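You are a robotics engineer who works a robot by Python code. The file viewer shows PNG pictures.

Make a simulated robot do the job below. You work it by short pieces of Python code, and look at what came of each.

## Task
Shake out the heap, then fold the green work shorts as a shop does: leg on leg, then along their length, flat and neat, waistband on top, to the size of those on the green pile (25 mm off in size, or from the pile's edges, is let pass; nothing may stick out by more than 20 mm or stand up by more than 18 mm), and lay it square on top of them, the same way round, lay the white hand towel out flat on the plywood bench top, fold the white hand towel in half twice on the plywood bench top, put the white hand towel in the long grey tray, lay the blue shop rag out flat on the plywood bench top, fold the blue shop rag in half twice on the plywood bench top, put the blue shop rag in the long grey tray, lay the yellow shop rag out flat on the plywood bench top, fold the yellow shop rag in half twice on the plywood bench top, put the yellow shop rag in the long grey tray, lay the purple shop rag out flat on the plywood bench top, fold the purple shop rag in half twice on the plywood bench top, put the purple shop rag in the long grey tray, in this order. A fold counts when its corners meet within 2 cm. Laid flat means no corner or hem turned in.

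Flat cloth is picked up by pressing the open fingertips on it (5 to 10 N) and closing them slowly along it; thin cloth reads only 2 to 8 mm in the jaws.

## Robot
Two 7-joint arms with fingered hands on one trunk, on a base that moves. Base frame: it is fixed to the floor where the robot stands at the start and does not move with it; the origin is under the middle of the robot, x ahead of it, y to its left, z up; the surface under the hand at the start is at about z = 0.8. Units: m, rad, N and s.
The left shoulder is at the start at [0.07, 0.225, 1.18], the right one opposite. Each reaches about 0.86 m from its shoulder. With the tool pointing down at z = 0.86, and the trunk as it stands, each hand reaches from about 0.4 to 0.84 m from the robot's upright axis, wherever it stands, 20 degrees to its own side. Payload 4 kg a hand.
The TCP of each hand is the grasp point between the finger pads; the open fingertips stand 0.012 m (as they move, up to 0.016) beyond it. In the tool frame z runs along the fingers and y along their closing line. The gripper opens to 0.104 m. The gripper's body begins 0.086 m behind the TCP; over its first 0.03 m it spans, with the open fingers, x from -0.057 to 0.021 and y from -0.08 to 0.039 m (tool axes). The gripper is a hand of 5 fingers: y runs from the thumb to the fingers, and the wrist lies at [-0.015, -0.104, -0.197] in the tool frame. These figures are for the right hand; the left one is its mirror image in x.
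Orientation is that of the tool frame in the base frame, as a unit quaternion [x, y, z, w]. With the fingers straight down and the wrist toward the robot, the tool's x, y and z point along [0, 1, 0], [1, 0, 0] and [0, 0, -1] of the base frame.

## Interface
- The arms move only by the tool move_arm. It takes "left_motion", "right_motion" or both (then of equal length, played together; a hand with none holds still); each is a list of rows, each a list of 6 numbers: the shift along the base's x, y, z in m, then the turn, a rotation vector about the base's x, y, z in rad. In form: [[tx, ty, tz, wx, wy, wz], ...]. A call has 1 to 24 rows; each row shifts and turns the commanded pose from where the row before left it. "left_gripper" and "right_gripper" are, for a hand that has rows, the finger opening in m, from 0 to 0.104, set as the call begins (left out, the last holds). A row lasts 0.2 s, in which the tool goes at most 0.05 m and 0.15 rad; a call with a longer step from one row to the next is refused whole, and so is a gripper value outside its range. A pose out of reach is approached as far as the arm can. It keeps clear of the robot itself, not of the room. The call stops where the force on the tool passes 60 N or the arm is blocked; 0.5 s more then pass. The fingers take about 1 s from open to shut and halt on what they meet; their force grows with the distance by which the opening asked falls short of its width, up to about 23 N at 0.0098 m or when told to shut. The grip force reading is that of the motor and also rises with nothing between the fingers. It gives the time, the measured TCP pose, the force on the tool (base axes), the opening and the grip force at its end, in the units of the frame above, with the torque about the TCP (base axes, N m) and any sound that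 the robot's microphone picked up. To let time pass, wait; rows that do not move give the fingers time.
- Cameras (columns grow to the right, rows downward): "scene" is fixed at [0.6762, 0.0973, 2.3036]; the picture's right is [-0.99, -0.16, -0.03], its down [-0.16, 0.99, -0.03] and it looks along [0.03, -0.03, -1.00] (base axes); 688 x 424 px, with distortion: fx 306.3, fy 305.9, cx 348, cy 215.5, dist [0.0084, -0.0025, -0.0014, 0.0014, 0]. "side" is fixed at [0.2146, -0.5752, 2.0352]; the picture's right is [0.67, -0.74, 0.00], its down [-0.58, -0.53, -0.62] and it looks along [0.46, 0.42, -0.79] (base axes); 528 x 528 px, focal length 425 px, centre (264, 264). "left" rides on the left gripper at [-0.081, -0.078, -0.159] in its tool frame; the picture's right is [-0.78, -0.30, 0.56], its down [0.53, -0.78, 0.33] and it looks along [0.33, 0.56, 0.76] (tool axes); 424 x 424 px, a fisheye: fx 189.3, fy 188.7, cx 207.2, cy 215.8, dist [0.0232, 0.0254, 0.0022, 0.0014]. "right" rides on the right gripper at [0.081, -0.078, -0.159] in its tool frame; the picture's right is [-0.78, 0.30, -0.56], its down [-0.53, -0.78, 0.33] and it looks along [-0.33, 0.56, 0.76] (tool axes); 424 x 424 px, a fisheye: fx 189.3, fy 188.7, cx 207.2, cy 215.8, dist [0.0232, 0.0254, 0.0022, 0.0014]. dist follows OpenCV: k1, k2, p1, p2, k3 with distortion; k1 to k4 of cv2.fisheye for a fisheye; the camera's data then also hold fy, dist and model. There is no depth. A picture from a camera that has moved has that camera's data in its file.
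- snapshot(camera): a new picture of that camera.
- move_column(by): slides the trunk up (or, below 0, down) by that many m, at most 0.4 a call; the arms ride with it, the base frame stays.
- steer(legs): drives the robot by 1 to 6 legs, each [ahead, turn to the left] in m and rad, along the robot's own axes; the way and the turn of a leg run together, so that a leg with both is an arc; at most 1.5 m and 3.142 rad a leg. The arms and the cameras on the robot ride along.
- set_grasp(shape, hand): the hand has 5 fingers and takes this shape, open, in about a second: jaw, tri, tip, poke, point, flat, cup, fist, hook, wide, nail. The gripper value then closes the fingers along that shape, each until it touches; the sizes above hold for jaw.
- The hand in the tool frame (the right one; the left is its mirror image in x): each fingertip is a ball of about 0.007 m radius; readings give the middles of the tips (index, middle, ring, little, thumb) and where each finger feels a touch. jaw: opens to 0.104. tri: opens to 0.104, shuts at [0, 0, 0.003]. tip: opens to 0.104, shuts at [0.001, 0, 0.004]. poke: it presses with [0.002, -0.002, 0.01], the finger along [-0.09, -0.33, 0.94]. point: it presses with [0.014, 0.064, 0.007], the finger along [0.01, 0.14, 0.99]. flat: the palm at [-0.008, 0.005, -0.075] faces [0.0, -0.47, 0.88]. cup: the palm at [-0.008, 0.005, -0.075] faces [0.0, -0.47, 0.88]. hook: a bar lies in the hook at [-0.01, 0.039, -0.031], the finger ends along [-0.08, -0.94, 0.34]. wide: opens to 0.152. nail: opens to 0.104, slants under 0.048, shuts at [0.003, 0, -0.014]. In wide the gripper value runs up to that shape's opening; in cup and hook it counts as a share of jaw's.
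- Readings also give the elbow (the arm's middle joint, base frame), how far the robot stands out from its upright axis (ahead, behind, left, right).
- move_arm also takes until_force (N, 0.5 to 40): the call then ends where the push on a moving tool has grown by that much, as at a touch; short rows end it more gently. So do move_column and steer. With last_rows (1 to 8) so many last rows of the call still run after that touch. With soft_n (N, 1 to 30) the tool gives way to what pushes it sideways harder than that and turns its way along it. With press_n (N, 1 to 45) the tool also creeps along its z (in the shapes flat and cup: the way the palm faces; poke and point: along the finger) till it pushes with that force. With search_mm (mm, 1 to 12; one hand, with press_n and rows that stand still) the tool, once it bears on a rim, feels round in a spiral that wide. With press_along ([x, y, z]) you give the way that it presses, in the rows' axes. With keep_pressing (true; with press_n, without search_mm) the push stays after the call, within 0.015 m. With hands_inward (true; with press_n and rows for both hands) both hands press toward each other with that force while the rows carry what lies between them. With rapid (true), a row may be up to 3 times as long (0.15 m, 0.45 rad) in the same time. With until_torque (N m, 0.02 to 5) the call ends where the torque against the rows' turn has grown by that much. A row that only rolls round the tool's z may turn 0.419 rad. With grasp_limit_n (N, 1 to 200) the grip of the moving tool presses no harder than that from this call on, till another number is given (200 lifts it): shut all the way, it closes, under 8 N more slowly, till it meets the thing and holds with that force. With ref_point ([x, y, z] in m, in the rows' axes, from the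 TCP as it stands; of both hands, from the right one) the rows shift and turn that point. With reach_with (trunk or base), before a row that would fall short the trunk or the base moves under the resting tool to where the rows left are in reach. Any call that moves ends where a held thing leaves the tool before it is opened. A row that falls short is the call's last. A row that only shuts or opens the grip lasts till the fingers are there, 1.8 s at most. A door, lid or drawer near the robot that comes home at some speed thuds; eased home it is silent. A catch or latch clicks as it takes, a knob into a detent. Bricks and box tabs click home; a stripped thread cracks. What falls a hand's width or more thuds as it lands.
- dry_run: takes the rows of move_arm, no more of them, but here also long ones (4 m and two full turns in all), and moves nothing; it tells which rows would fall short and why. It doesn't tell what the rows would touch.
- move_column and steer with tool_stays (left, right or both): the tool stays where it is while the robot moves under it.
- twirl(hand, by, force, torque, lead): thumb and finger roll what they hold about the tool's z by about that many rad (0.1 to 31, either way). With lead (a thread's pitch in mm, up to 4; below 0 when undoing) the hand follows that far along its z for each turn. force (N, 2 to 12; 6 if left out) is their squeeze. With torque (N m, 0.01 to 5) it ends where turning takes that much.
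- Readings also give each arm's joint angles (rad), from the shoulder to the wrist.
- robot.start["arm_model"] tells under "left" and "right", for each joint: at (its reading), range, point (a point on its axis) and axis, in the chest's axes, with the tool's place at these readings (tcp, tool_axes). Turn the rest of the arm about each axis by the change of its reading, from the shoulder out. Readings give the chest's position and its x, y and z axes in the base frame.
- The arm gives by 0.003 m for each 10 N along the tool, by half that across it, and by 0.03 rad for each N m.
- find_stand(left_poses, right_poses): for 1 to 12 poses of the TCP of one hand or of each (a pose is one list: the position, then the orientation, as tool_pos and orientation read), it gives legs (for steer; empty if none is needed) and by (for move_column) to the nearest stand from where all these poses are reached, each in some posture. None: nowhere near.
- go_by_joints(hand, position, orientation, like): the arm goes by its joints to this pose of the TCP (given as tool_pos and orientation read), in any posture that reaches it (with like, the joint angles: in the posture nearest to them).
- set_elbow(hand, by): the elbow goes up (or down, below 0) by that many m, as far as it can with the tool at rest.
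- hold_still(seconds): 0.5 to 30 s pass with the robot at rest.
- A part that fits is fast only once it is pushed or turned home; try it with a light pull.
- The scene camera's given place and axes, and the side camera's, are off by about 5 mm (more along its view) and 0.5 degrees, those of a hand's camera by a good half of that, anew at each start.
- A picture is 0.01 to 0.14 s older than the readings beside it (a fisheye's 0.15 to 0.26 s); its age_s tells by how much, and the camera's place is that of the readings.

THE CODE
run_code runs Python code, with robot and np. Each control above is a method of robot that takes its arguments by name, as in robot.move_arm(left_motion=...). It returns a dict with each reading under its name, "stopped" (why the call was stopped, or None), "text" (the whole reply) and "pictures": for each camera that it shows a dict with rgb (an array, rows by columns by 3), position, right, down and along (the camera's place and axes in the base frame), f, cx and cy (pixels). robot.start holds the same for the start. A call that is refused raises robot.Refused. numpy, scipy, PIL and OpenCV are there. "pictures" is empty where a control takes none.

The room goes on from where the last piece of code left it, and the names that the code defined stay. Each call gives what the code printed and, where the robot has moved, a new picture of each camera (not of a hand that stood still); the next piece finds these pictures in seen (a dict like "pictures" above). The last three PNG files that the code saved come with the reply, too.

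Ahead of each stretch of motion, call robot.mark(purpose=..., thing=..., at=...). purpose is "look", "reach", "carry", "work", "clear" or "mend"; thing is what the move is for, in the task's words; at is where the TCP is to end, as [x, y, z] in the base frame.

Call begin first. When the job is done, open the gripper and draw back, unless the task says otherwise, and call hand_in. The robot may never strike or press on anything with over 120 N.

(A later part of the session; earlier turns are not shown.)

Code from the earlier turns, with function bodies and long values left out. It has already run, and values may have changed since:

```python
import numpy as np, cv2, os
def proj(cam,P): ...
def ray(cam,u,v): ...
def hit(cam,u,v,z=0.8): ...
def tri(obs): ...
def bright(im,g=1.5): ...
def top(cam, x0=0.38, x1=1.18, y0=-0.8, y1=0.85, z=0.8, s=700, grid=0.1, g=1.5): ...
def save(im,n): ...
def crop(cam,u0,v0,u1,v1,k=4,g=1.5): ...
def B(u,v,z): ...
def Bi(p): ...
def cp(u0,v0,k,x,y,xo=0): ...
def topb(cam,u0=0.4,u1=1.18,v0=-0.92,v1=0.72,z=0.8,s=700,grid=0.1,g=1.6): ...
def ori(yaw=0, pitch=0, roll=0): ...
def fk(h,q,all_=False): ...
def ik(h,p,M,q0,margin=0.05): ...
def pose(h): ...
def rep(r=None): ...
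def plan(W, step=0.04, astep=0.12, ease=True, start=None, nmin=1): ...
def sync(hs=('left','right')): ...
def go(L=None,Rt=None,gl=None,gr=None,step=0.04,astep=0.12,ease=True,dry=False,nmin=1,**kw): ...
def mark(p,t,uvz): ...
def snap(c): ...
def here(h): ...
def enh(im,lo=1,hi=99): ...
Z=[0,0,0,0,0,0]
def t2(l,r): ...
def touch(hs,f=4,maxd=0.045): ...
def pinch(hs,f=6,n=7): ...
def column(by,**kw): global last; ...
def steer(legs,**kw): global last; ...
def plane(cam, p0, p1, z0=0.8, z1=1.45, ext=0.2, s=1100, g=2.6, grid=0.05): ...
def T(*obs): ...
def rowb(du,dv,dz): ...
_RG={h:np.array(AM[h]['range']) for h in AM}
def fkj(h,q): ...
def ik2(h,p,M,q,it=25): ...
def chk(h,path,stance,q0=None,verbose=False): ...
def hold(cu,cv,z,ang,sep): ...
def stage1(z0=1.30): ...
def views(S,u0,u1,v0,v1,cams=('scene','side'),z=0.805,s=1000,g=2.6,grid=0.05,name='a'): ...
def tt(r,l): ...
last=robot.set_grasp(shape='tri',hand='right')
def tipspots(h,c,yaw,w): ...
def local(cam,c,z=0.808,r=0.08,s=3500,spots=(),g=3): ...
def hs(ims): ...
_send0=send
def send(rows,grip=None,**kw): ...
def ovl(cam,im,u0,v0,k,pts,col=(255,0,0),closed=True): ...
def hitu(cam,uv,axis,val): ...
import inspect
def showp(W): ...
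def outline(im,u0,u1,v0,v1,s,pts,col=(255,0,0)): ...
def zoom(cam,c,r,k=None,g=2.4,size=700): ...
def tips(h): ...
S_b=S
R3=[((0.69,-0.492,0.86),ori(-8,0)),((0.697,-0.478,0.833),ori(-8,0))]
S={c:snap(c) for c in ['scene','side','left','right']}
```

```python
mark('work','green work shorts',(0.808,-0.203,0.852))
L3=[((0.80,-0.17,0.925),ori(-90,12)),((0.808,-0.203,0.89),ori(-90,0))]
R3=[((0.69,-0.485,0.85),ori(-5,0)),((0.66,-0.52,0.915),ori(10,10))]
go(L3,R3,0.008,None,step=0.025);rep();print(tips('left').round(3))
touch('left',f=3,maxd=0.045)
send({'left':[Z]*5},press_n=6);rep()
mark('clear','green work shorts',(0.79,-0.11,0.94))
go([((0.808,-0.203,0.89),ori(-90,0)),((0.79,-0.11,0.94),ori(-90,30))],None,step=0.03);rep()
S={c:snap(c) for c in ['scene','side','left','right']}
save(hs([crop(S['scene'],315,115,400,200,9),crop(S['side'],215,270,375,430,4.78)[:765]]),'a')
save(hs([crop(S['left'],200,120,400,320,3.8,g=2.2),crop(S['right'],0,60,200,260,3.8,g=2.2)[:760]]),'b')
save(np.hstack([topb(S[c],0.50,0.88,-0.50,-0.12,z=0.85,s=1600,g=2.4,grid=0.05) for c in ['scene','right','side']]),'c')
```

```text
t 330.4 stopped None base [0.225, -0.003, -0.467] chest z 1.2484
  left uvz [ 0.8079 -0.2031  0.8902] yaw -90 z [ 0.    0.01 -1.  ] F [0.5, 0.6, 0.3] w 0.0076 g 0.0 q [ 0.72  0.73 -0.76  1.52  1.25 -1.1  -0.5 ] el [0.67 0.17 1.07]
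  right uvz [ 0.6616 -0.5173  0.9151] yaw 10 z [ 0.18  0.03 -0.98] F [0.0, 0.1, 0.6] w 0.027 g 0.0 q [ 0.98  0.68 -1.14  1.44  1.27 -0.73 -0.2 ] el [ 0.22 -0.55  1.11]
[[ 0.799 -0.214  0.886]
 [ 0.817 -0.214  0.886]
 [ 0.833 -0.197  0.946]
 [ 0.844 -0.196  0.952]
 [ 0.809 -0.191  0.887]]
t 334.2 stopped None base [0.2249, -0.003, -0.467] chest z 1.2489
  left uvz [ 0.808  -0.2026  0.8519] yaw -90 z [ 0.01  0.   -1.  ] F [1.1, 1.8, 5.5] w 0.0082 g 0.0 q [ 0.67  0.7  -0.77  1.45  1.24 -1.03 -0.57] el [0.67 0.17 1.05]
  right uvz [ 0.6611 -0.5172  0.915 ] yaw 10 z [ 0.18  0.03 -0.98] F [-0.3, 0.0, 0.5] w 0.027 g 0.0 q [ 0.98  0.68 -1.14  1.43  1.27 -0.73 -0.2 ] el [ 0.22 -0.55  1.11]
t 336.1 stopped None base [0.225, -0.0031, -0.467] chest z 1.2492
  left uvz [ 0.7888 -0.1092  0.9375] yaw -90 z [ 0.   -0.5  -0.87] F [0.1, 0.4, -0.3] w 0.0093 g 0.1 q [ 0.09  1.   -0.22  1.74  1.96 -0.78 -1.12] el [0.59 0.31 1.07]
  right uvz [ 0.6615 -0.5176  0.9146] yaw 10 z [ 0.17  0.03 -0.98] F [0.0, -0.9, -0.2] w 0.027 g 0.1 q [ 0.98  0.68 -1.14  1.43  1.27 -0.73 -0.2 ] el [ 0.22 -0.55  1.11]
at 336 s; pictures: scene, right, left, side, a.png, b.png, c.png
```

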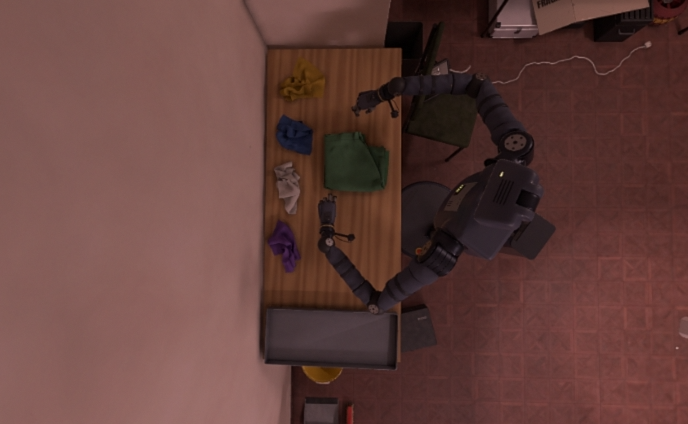

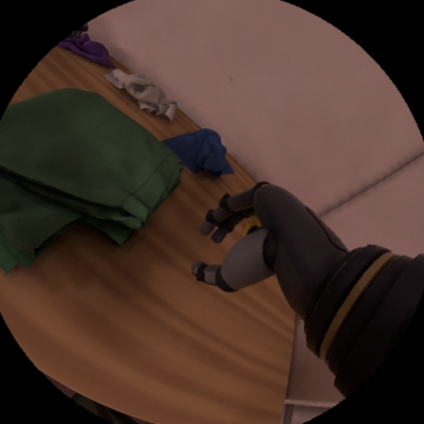

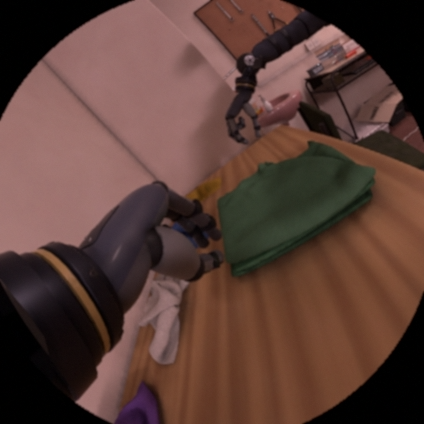

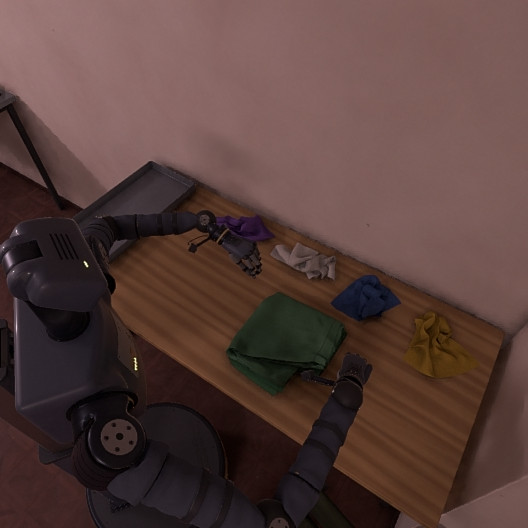

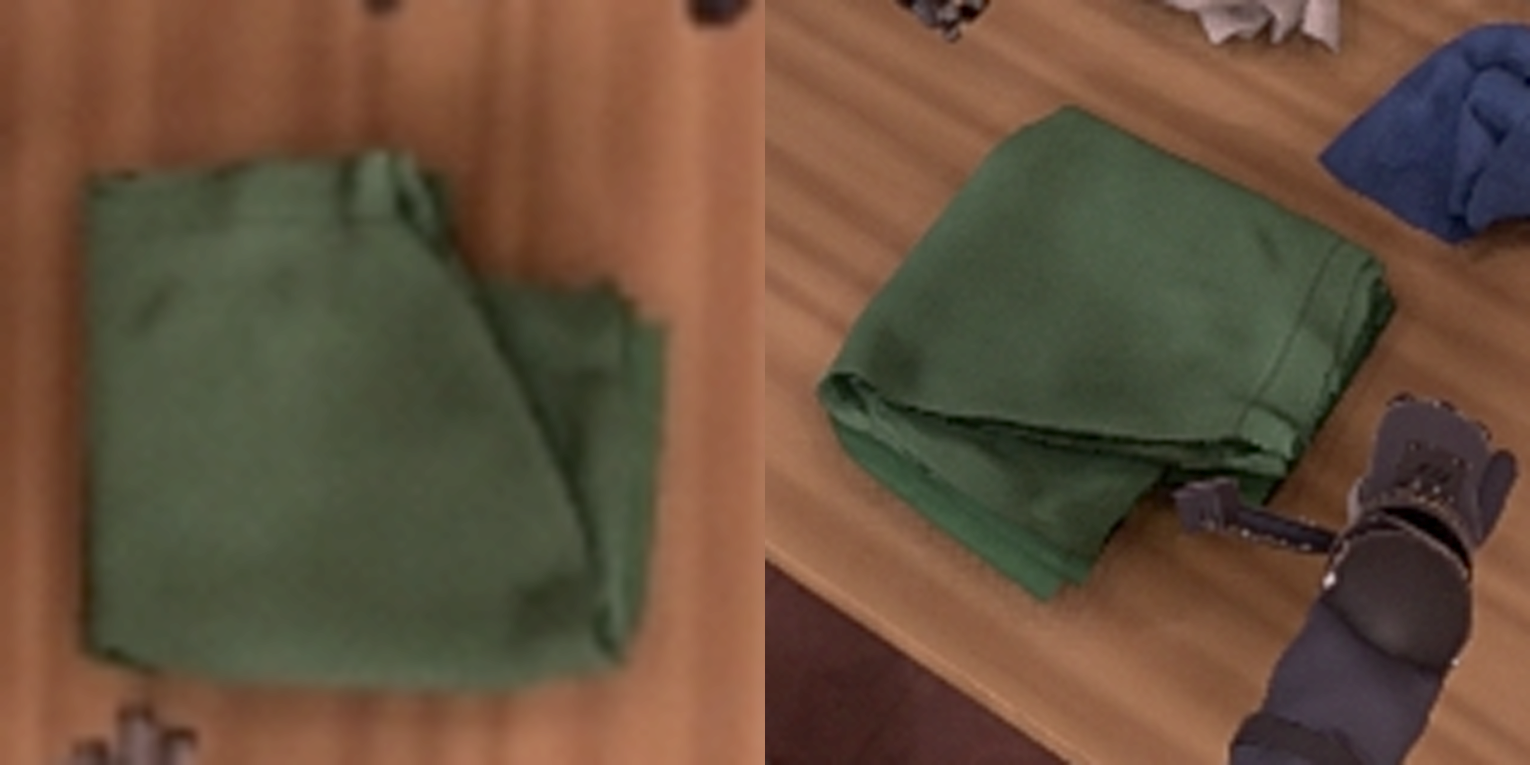

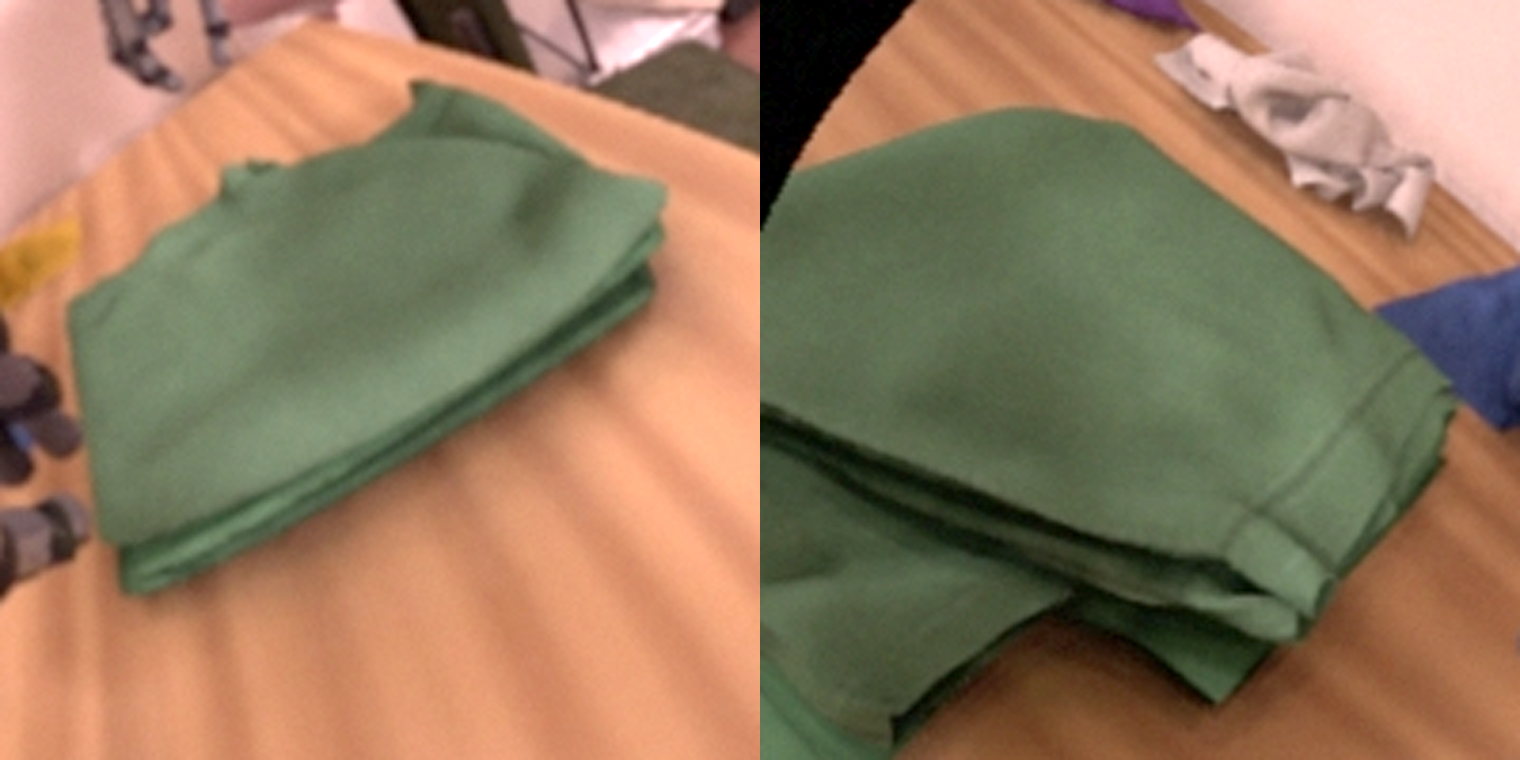

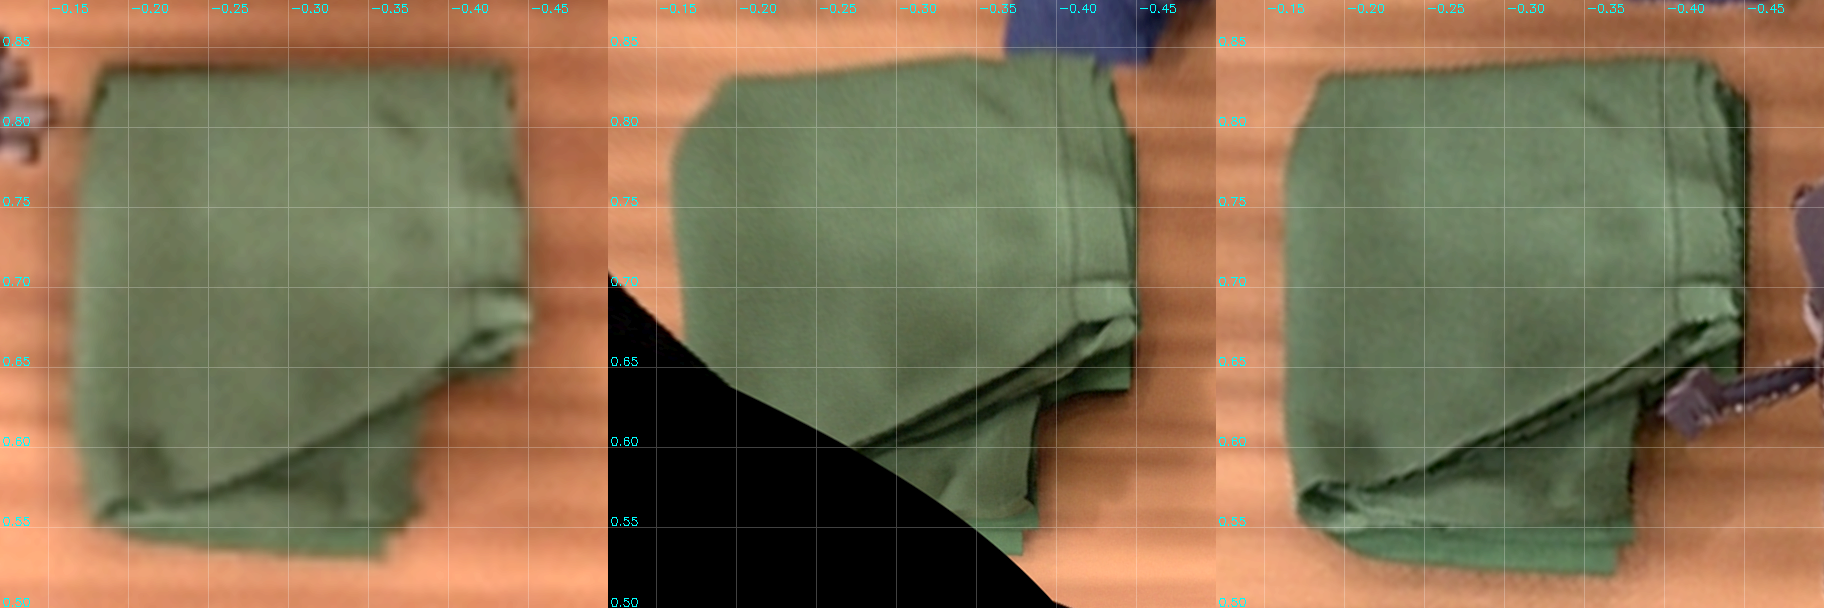

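```python
S_shorts=S
ims=[topb(S[c],0.90,1.14,-0.36,0.0,z=0.81,s=2500,g=1.8,grid=0.05) for c in ['scene','side']]
ims2=[topb(S['left'],0.90,1.14,-0.36,0.0,z=0.81,s=2500,g=1.8,grid=0.05),topb(S_b['right'],0.90,1.14,-0.36,0.0,z=0.81,s=2500,g=1.8,grid=0.05)]
save(np.vstack([np.hstack(ims),np.hstack(ims2)]),'a')
save(hs([zoom(S['side'],(1.02,-0.18,0.81),42,g=1.8,size=800)[0],zoom(S_b['right'],(1.02,-0.18,0.81),62,g=1.8,size=800)[0]]),'b')
save(topb(S['scene'],0.42,1.16,-0.92,0.72,z=0.81,s=1100,g=1.8,grid=0.1),'c')
```

```text
at 336 s; pictures: a.png, b.png, c.png
```

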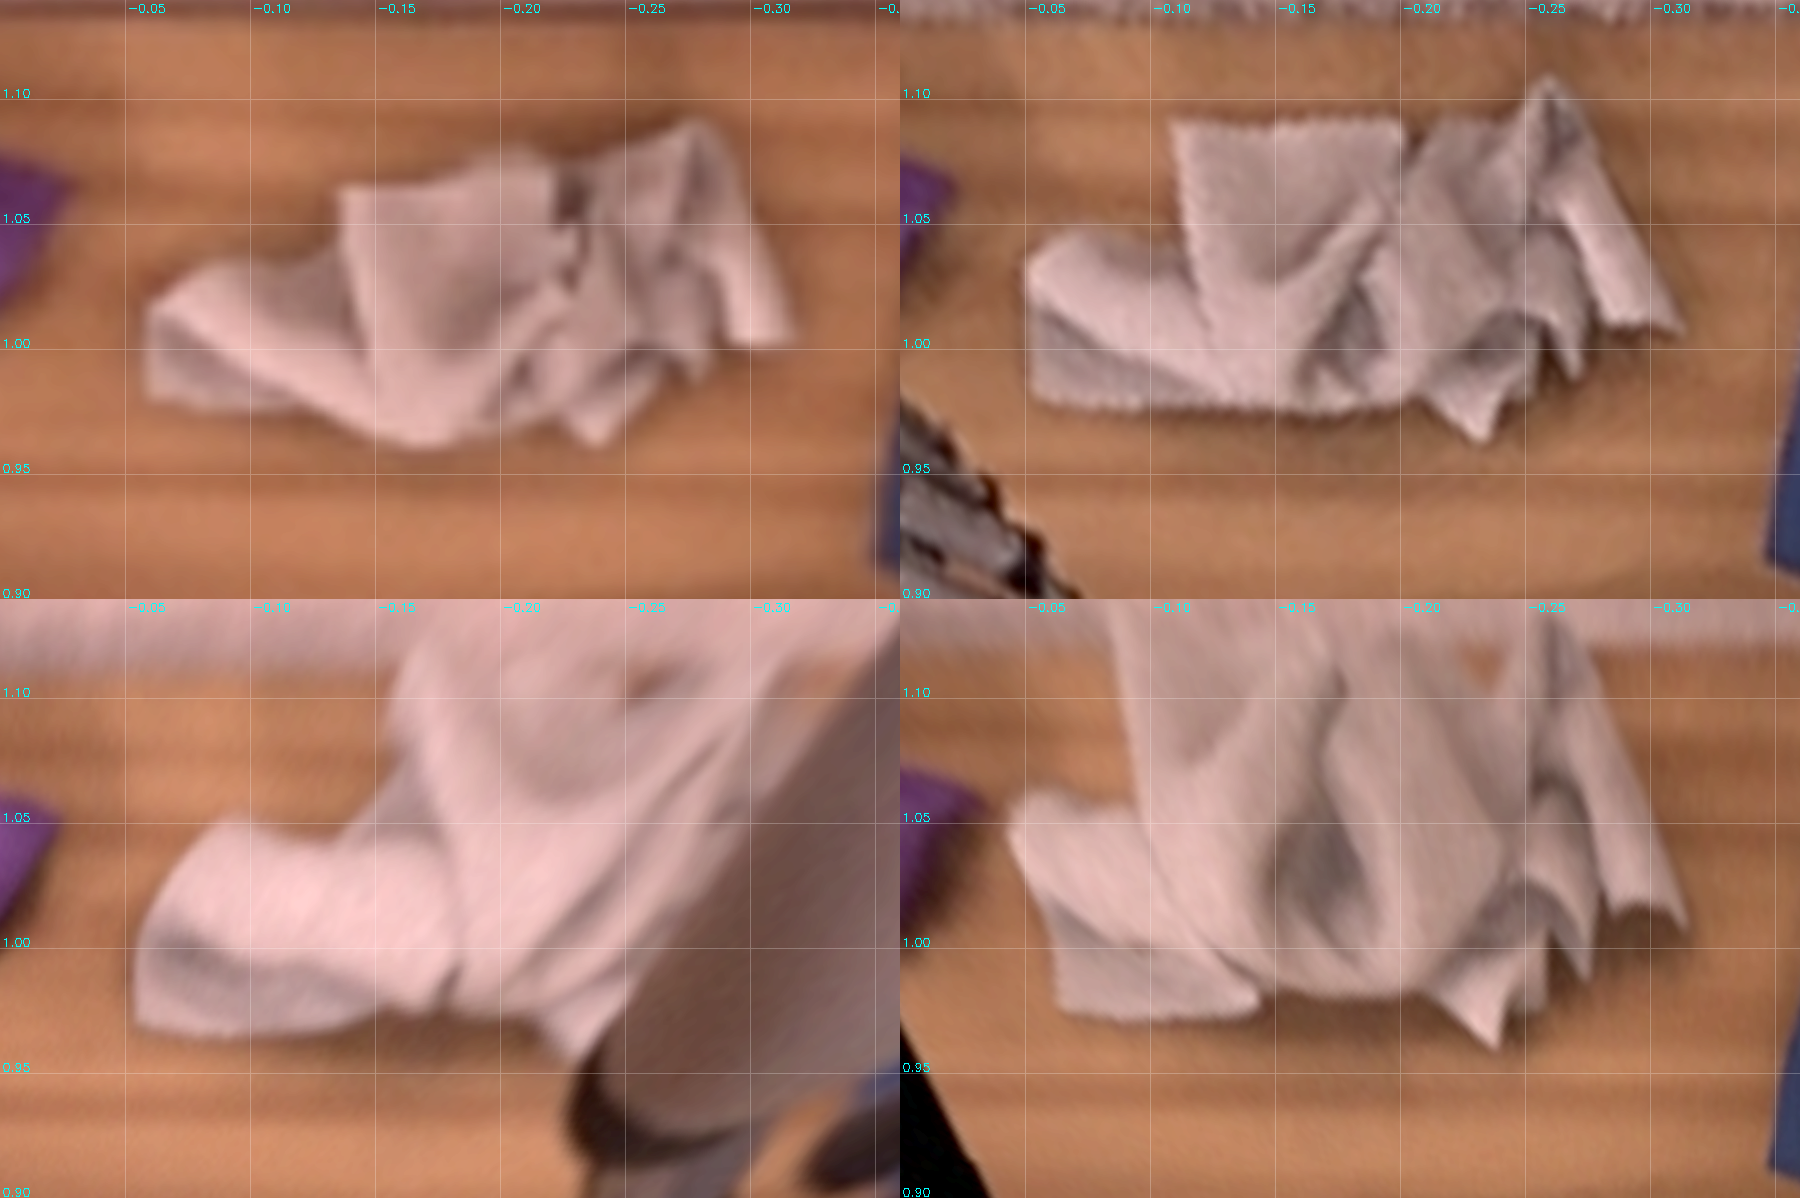

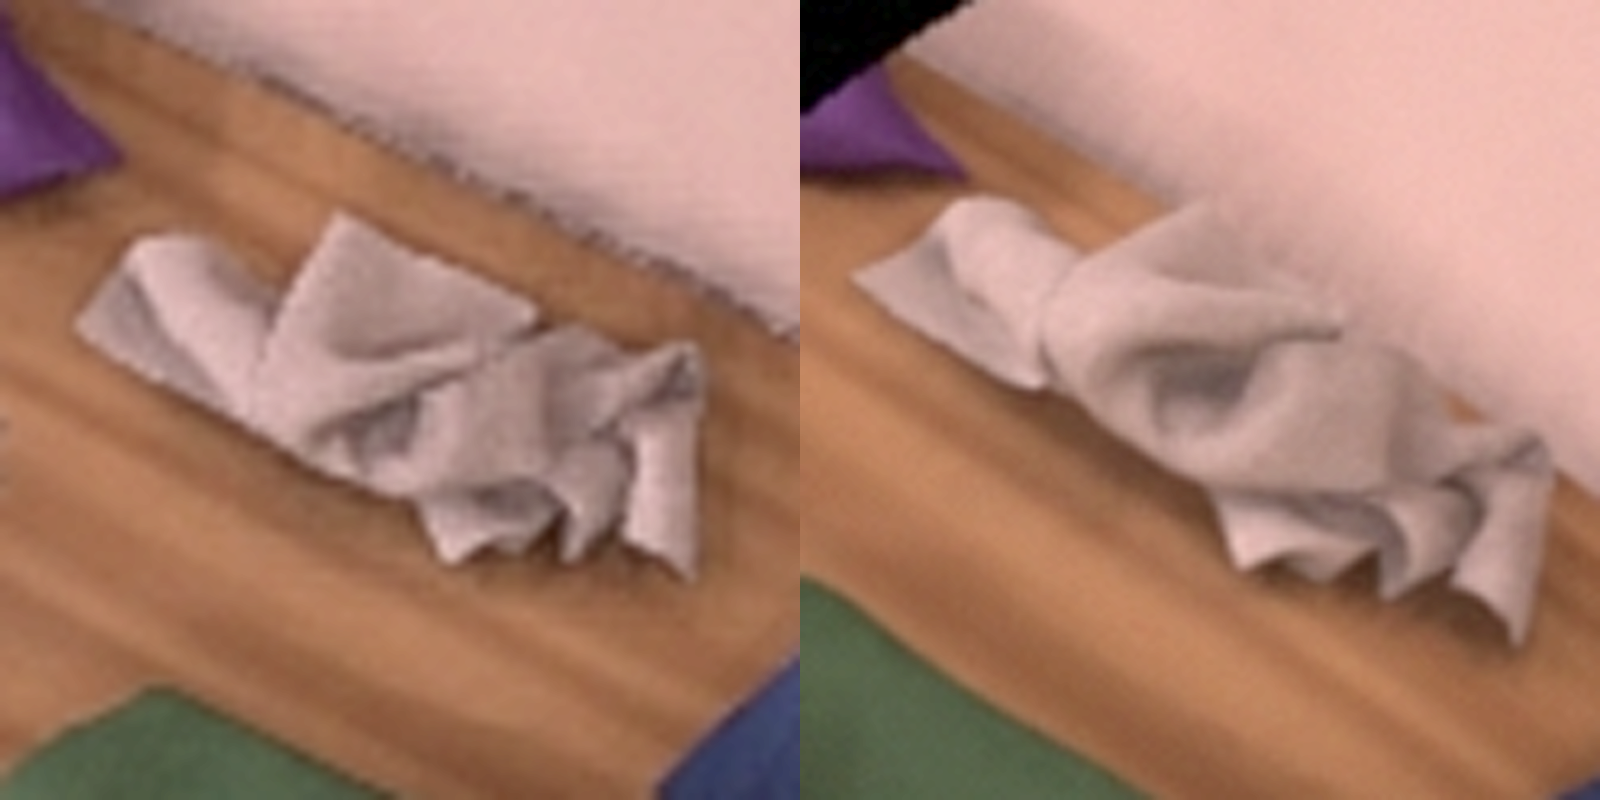

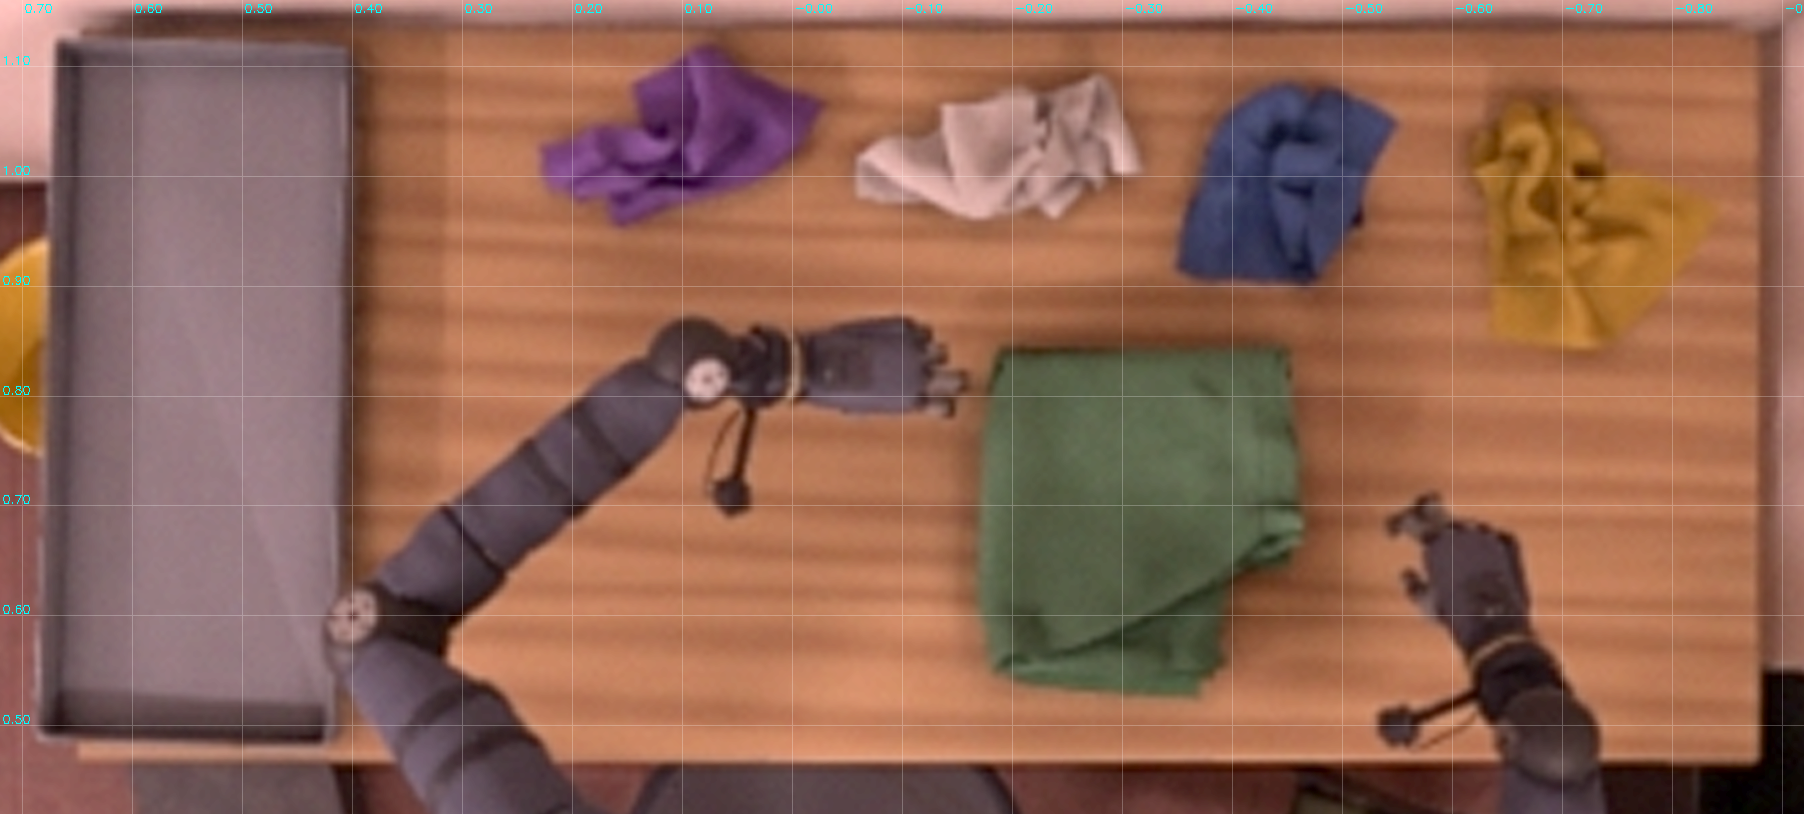

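```python
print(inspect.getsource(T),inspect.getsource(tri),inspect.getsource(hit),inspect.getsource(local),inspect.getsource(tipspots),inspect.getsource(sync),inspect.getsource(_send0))
def zp(info,x,y,xo=0): return (info[0]+(x-xo+0.5)/info[2]-0.5,info[1]+(y+0.5)/info[2]-0.5)
i1=zoom(S['side'],(1.02,-0.18,0.81),42,g=1.8,size=800)[1];i2=zoom(S_b['right'],(1.02,-0.18,0.81),62,g=1.8,size=800)[1]
def rp(cam,u,v,z): 
    return (cam,)+tuple(proj(cam,B(u,v,z)[None])[0])
print('A',T((S['side'],*zp(i1,76,325)),(S_b['right'],*zp(i2,852,275,800)),rp(S['scene'],0.98,-0.058,0.81)))
print('B',T((S['side'],*zp(i1,338,210)),(S_b['right'],*zp(i2,1205,200,800)),rp(S['scene'],1.065,-0.134,0.81)))
print('C',T((S['side'],*zp(i1,450,565)),(S_b['right'],*zp(i2,1240,572,800)),rp(S['scene'],0.961,-0.238,0.81)))
print('D',T((S['side'],*zp(i1,695,582)),(S_b['right'],*zp(i2,1520,650,800)),rp(S['scene'],1.003,-0.318,0.81)))
print('curl',T((S['side'],*zp(i1,262,350)),(S_b['right'],*zp(i2,1040,310,800))))
print({h:_RG[h].round(2).tolist() for h in _RG})
for h in ['left']:
    P,N,pts,_=fkj(h,np.array(last[h+'_joint angles']));print(np.round(pts,3),P)
```

```text
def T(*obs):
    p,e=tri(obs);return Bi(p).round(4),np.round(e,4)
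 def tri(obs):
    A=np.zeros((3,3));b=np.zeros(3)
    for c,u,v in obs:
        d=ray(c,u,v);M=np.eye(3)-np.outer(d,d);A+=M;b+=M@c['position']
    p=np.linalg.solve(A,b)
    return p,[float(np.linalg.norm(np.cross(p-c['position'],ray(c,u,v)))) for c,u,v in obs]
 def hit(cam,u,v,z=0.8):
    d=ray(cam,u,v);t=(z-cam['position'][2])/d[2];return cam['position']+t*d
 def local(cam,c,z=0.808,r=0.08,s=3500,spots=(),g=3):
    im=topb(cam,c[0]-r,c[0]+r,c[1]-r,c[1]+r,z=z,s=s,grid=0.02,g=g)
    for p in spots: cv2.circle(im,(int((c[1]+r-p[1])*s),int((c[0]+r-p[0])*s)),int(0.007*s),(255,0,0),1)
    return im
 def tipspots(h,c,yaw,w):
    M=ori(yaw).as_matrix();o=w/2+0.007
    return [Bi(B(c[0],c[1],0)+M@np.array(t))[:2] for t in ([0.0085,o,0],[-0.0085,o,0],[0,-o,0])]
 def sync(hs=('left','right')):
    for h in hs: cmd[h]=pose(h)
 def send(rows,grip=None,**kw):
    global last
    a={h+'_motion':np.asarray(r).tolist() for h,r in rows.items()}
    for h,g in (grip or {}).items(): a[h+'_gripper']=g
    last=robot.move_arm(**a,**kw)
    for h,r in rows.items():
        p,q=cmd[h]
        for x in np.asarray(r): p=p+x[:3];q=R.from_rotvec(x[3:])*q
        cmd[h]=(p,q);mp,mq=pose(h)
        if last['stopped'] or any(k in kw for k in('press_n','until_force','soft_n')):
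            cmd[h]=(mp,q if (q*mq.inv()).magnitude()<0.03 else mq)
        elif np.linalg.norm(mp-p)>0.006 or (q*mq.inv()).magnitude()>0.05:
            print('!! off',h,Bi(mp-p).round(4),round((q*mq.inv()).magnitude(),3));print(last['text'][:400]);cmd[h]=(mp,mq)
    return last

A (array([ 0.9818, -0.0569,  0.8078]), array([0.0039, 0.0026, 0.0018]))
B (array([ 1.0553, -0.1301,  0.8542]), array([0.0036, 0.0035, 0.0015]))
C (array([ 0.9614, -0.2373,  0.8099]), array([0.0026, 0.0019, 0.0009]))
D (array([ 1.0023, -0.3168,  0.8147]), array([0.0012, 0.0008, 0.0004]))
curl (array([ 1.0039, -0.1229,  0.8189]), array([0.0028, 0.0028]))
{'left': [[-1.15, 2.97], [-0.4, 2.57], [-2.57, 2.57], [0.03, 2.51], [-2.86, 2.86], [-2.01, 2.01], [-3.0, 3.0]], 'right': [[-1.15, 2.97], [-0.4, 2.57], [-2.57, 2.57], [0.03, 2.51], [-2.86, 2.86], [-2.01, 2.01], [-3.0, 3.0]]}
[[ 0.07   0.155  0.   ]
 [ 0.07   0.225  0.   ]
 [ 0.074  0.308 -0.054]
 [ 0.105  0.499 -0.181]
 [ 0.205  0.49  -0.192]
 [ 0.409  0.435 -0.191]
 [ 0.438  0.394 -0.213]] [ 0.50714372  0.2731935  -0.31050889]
at 336 s; pictures: none, as the robot has not moved
```

```python
vc=0.12
Lp=[((0.8,vc+0.14,1.13),ori(-20,20)),((0.56,vc+0.14,0.83),ori(-20,38)),((0.7,vc,0.9),ori(-60,10)),((0.83,vc-0.14,0.813),ori(-90,0)),((0.83,vc,0.95),ori(-90,20)),((0.83,vc+0.14,0.825),ori(-90,45)),((0.83,vc+0.135,0.813),ori(-30,0)),((0.56,vc+0.135,0.83),ori(-20,42))]
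Rp=[((0.8,vc-0.14,1.13),ori(20,20)),((0.56,vc-0.14,0.83),ori(20,38)),((0.57,vc-0.14,0.9),ori(60,10)),((0.57,vc-0.14,0.813),ori(90,0)),((0.57,vc,0.95),ori(90,-15)),((0.57,vc+0.14,0.825),ori(90,-38)),((0.83,vc+0.015,0.813),ori(30,0)),((0.56,vc+0.015,0.83),ori(20,42))]
for st in [(0.08,0.07,0,1.2),(0.12,0.12,0,1.2),(0.16,0.12,0,1.2),(0.16,0.12,0,1.3),(0.12,0.12,0,1.12),(0.16,0.2,-10,1.22),(0.14,0.15,0,1.22)]:
    print(st);print(' L',chk('left',Lp,st));print(' R',chk('right',Rp,st))
```

```text
(0.08, 0.07, 0, 1.2)
 L e0.000/0.000 x0.51 m0.83 | e0.000/0.000 x0.36 m0.44 | e0.000/0.000 x0.51 m0.99 | e0.088/0.088 x0.64 m0.04 | e0.046/0.070 x0.64 m0.04 | e0.102/0.102 x0.64 m0.04 | e0.000/0.078 x0.63 m0.51 | e0.000/0.000 x0.37 m0.47
 R e0.000/0.000 x0.51 m0.88 | e0.000/0.000 x0.36 m0.44 | e0.000/0.000 x0.39 m0.53 | e0.000/0.000 x0.48 m0.79 | e0.000/0.000 x0.49 m0.65 | e0.034/0.034 x0.61 m0.04 | e0.029/0.029 x0.64 m0.20 | e0.000/0.000 x0.42 m0.67
(0.12, 0.12, 0, 1.2)
 L e0.000/0.000 x0.47 m0.73 | e0.000/0.000 x0.33 m0.34 | e0.000/0.000 x0.48 m0.94 | e0.073/0.073 x0.64 m0.04 | e0.019/0.052 x0.64 m0.04 | e0.069/0.069 x0.64 m0.04 | e0.000/0.045 x0.59 m0.81 | e0.000/0.000 x0.34 m0.38
 R e0.000/0.000 x0.47 m0.87 | e0.000/0.000 x0.33 m0.34 | e0.000/0.000 x0.35 m0.40 | e0.000/0.000 x0.44 m0.75 | e0.000/0.000 x0.43 m0.73 | e0.000/0.000 x0.59 m0.08 | e0.000/0.000 x0.61 m0.46 | e0.000/0.000 x0.38 m0.50
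(0.16, 0.12, 0, 1.2)
 L e0.000/0.000 x0.43 m0.66 | e0.000/0.000 x0.31 m0.27 | e0.000/0.000 x0.44 m0.77 | e0.043/0.043 x0.64 m0.16 | e0.000/0.024 x0.63 m0.53 | e0.044/0.044 x0.64 m0.04 | e0.000/0.020 x0.55 m0.91 | e0.000/0.000 x0.32 m0.31
 R e0.000/0.000 x0.43 m0.71 | e0.000/0.000 x0.31 m0.27 | e0.000/0.000 x0.31 m0.27 | e0.000/0.000 x0.40 m0.61 | e0.000/0.000 x0.40 m0.58 | e0.000/0.000 x0.56 m0.12 | e0.000/0.000 x0.58 m0.59 | e0.000/0.000 x0.36 m0.43
(0.16, 0.12, 0, 1.3)
 L e0.000/0.000 x0.42 m0.68 | e0.000/0.000 x0.41 m0.61 | e0.000/0.000 x0.48 m0.79 | e0.075/0.075 x0.64 m0.04 | e0.006/0.050 x0.64 m0.12 | e0.078/0.078 x0.64 m0.29 | e0.037/0.057 x0.64 m0.04 | e0.155/0.161 x0.64 m0.04
 R e0.000/0.000 x0.42 m0.68 | e0.000/0.000 x0.41 m0.61 | e0.000/0.000 x0.36 m0.45 | e0.000/0.000 x0.46 m0.04 | e0.000/0.000 x0.42 m0.09 | e0.000/0.001 x0.60 m0.04 | e0.001/0.001 x0.62 m0.04 | e0.000/0.022 x0.44 m0.34
(0.12, 0.12, 0, 1.12)
 L e0.000/0.000 x0.49 m0.64 | e0.000/0.000 x0.27 m0.12 | e0.000/0.000 x0.47 m0.88 | e0.056/0.056 x0.64 m0.16 | e0.043/0.043 x0.64 m0.18 | e0.046/0.046 x0.64 m0.29 | e0.000/0.026 x0.57 m0.86 | e0.000/0.000 x0.28 m0.14
 R e0.000/0.000 x0.49 m0.77 | e0.000/0.000 x0.27 m0.12 | e0.000/0.000 x0.33 m0.33 | e0.000/0.000 x0.41 m0.64 | e0.000/0.000 x0.43 m0.71 | e0.000/0.000 x0.57 m0.12 | e0.000/0.000 x0.59 m0.54 | e0.000/0.000 x0.32 m0.28
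(0.16, 0.2, -10, 1.22)
 L e0.000/0.000 x0.39 m0.55 | e0.000/0.000 x0.32 m0.30 | e0.000/0.000 x0.43 m0.74 | e0.045/0.045 x0.64 m0.22 | e0.000/0.020 x0.60 m0.70 | e0.021/0.021 x0.64 m0.04 | e0.000/0.000 x0.53 m0.97 | e0.000/0.000 x0.34 m0.35
 R e0.000/0.000 x0.47 m0.88 | e0.000/0.000 x0.36 m0.43 | e0.000/0.000 x0.37 m0.32 | e0.000/0.000 x0.46 m0.66 | e0.000/0.000 x0.41 m0.64 | e0.000/0.000 x0.55 m0.13 | e0.000/0.000 x0.60 m0.46 | e0.000/0.000 x0.37 m0.48
(0.14, 0.15, 0, 1.22)
 L e0.000/0.000 x0.45 m0.69 | e0.000/0.000 x0.34 m0.37 | e0.000/0.000 x0.48 m0.89 | e0.073/0.073 x0.64 m0.04 | e0.008/0.050 x0.64 m0.04 | e0.059/0.059 x0.64 m0.04 | e0.046/0.046 x0.64 m0.04 | e0.202/0.205 x0.64 m0.04
 R e0.000/0.000 x0.44 m0.78 | e0.000/0.000 x0.34 m0.37 | e0.000/0.000 x0.34 m0.38 | e0.000/0.000 x0.43 m0.72 | e0.000/0.000 x0.41 m0.62 | e0.000/0.000 x0.56 m0.19 | e0.000/0.000 x0.59 m0.59 | e0.000/0.000 x0.37 m0.49
at 336 s; pictures: none, as the robot has not moved
```

```python
cA=np.array([0.981,-0.056]);yA=-65
dA=np.array([np.cos(np.radians(yA)),np.sin(np.radians(yA))]);c=cA+0.007*dA
mark('reach','white hand towel',(c[0],c[1],0.812))
L3=[((0.93,-0.07,0.91),ori(-72,12)),((c[0],c[1],0.845),ori(yA,0))]
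R3=[((0.60,-0.54,0.98),ori(0,10)),((0.55,-0.55,1.0),ori(-10,10))]
d=go(L3,R3,dry=True)
print(chk('left',L3+[((c[0],c[1],0.811),ori(yA,0))],(0.222,-0.037,-35.4,1.249)))
if 'every row' in d['text']:
    go(L3,R3,0.035,0.035);rep()
    S={k:snap(k) for k in ['scene','side','left']}
    save(hs([local(S['left'],c,z=0.805,r=0.09,spots=tipspots('left',c,yA,0.035),g=1.8),crop(S['left'],100,120,310,330,3,g=1.8)]),'a')
```

```text
dry 7 every row is in reach
left fingertips at the last pose, as now bent (base frame): [[0.982, 0.07, 0.84], [0.998, 0.079, 0.84], [1.0, 0.104, 0.899], [1.009, 0.111, 0.906], [0.977, 0.094, 0.841]]
right fingertips at the last pose, as now bent (base frame): [[0.647, -0.453, 0.999], [0.646, -0.471, 0.999], [0.608, -0.487, 1.052], [0.605, -0.497, 1.058], [0.604, -0.461, 0.992]]
e0.000/0.000 x0.52 m1.14 | e0.000/0.000 x0.59 m0.93 | e0.000/0.000 x0.60 m0.82
t 338.0 stopped None base [0.2249, -0.003, -0.465] chest z 1.2492
  left uvz [ 0.9848 -0.0634  0.8438] yaw -65 z [-0.    0.01 -1.  ] F [-0.3, 0.1, -0.4] w 0.0349 g 0.1 q [ 0.77  0.77 -0.62  0.92  1.37 -0.97 -0.75] el [0.68 0.18 1.08]
  right uvz [ 0.5498 -0.5494  0.9996] yaw -10 z [ 0.18 -0.03 -0.98] F [-0.4, -0.6, -0.6] w 0.0324 g 0.1 q [ 0.93  1.06 -1.01  1.95  0.96 -0.89  0.46] el [ 0.1  -0.58  1.15]
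at 338 s; pictures: scene, right, left, side, a.png
```

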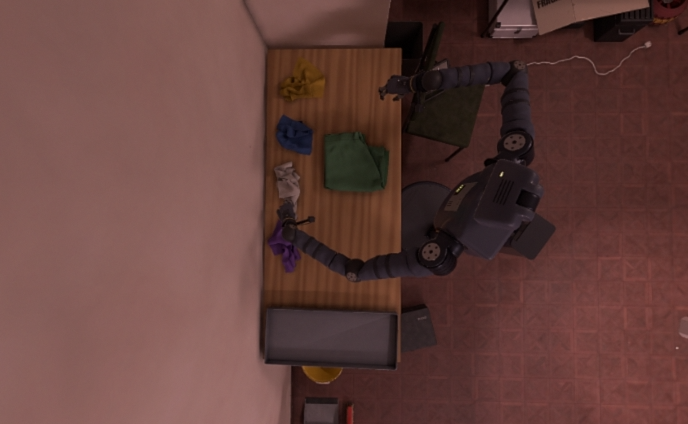

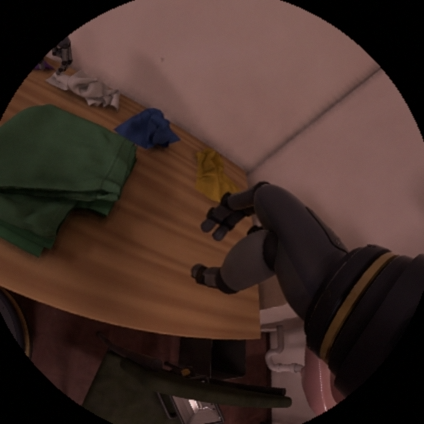

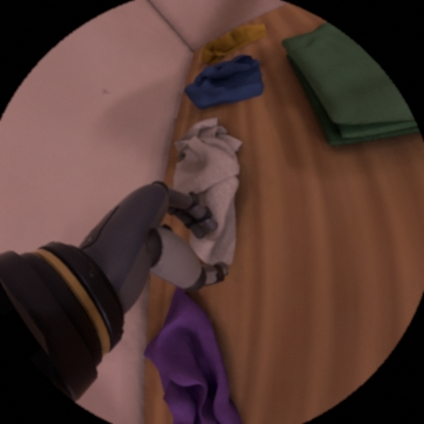

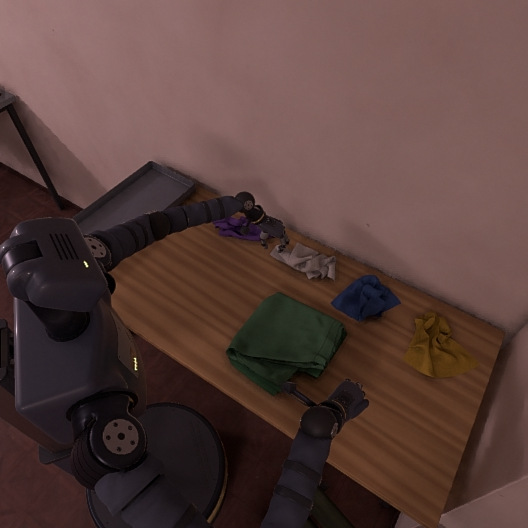

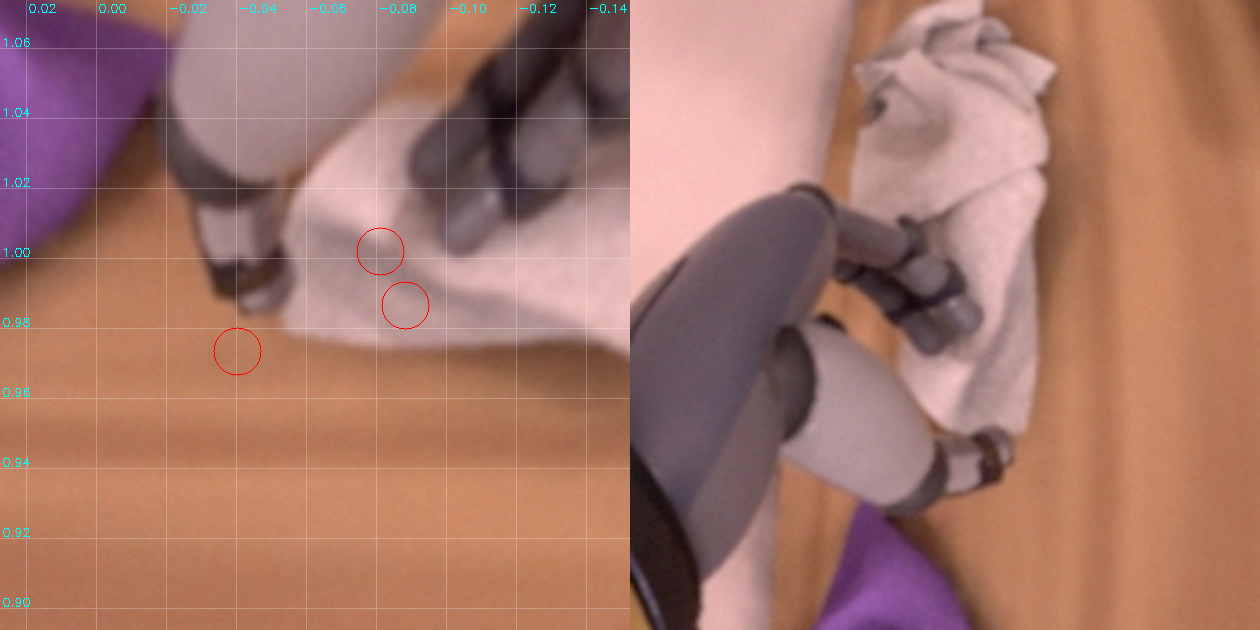

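```python
go([((c[0]-0.001,c[1]+0.002,0.824),None)],step=0.02)
touch('left',f=3,maxd=0.025);pinch('left',f=5,n=6)
mark('carry','white hand towel',(0.82,0.05,1.28))
L3=[((0.975,-0.07,0.87),None),((0.95,-0.09,1.05),ori(-60,15)),((0.88,-0.03,1.22),ori(-50,25)),((0.82,0.05,1.28),ori(-45,28))]
d=go(L3,dry=True)
if 'every row' in d['text']:
    go(L3);rep()
S={k:snap(k) for k in ['scene','side','left','right']}
save(hs([zoom(S['side'],(0.82,0.05,1.05),110,g=1.8,size=760)[0],crop(S['left'],0,0,424,424,1.8,g=1.8)[:760],zoom(S['right'],(0.82,0.05,1.05),90,g=1.8,size=760)[0][:, :500]]),'a')
```

```text
pinch z {'left': np.float64(0.8163)} {'left': (0.0, 23.1, [0.37, -0.16, 1.74])}
dry 15 every row is in reach
left fingertips at the last pose, as now bent (base frame): [[0.801, 0.162, 1.275], [0.81, 0.179, 1.275], [0.791, 0.212, 1.332], [0.795, 0.223, 1.336], [0.803, 0.171, 1.275]]
t 347.2 stopped None base [0.2249, -0.003, -0.467] chest z 1.2486
  left uvz [0.8183 0.0484 1.2774] yaw -45 z [ 0.33 -0.33 -0.89] F [-0.6, 0.0, -0.4] w 0.0 g 23.2 q [ 0.95  2.06 -0.62  2.14  1.89 -0.61  0.14] el [0.49 0.41 1.35]
  right uvz [ 0.5497 -0.5497  0.9996] yaw -10 z [ 0.18 -0.03 -0.98] F [-1.3, -0.2, -0.5] w 0.0324 g 0.1 q [ 0.93  1.06 -1.01  1.95  0.96 -0.9   0.45] el [ 0.1  -0.57  1.15]
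at 347 s; pictures: scene, left, side
```

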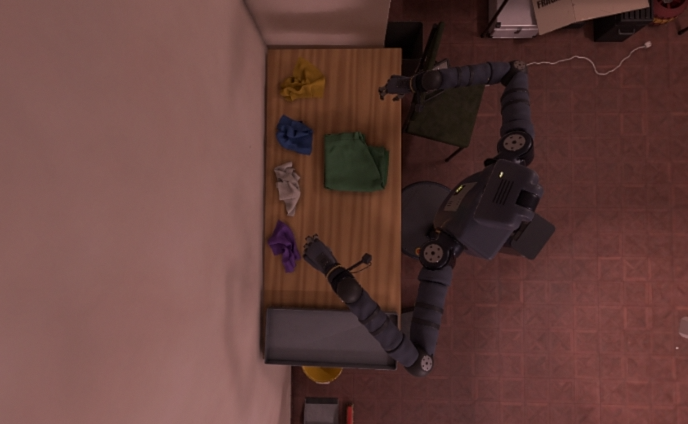

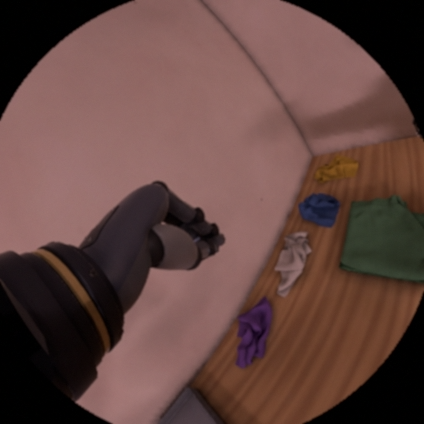

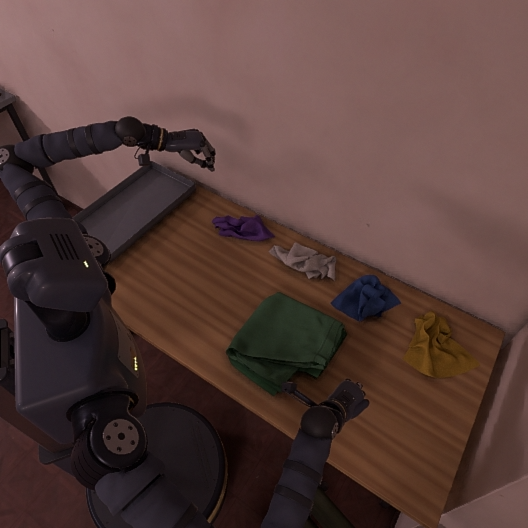

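```python
save(np.hstack([topb(S[c],0.92,1.14,-0.25,0.02,z=0.805,s=2200,g=1.8,grid=0.02) for c in ['scene','side','left']]),'a')
save(hs([zoom(S['side'],(1.0,-0.1,0.81),30,g=1.8,size=700)[0],zoom(S['left'],(1.0,-0.1,0.81),36,g=1.8,size=700)[0]]),'b')
```

```text
at 347 s; pictures: a.png, b.png
```

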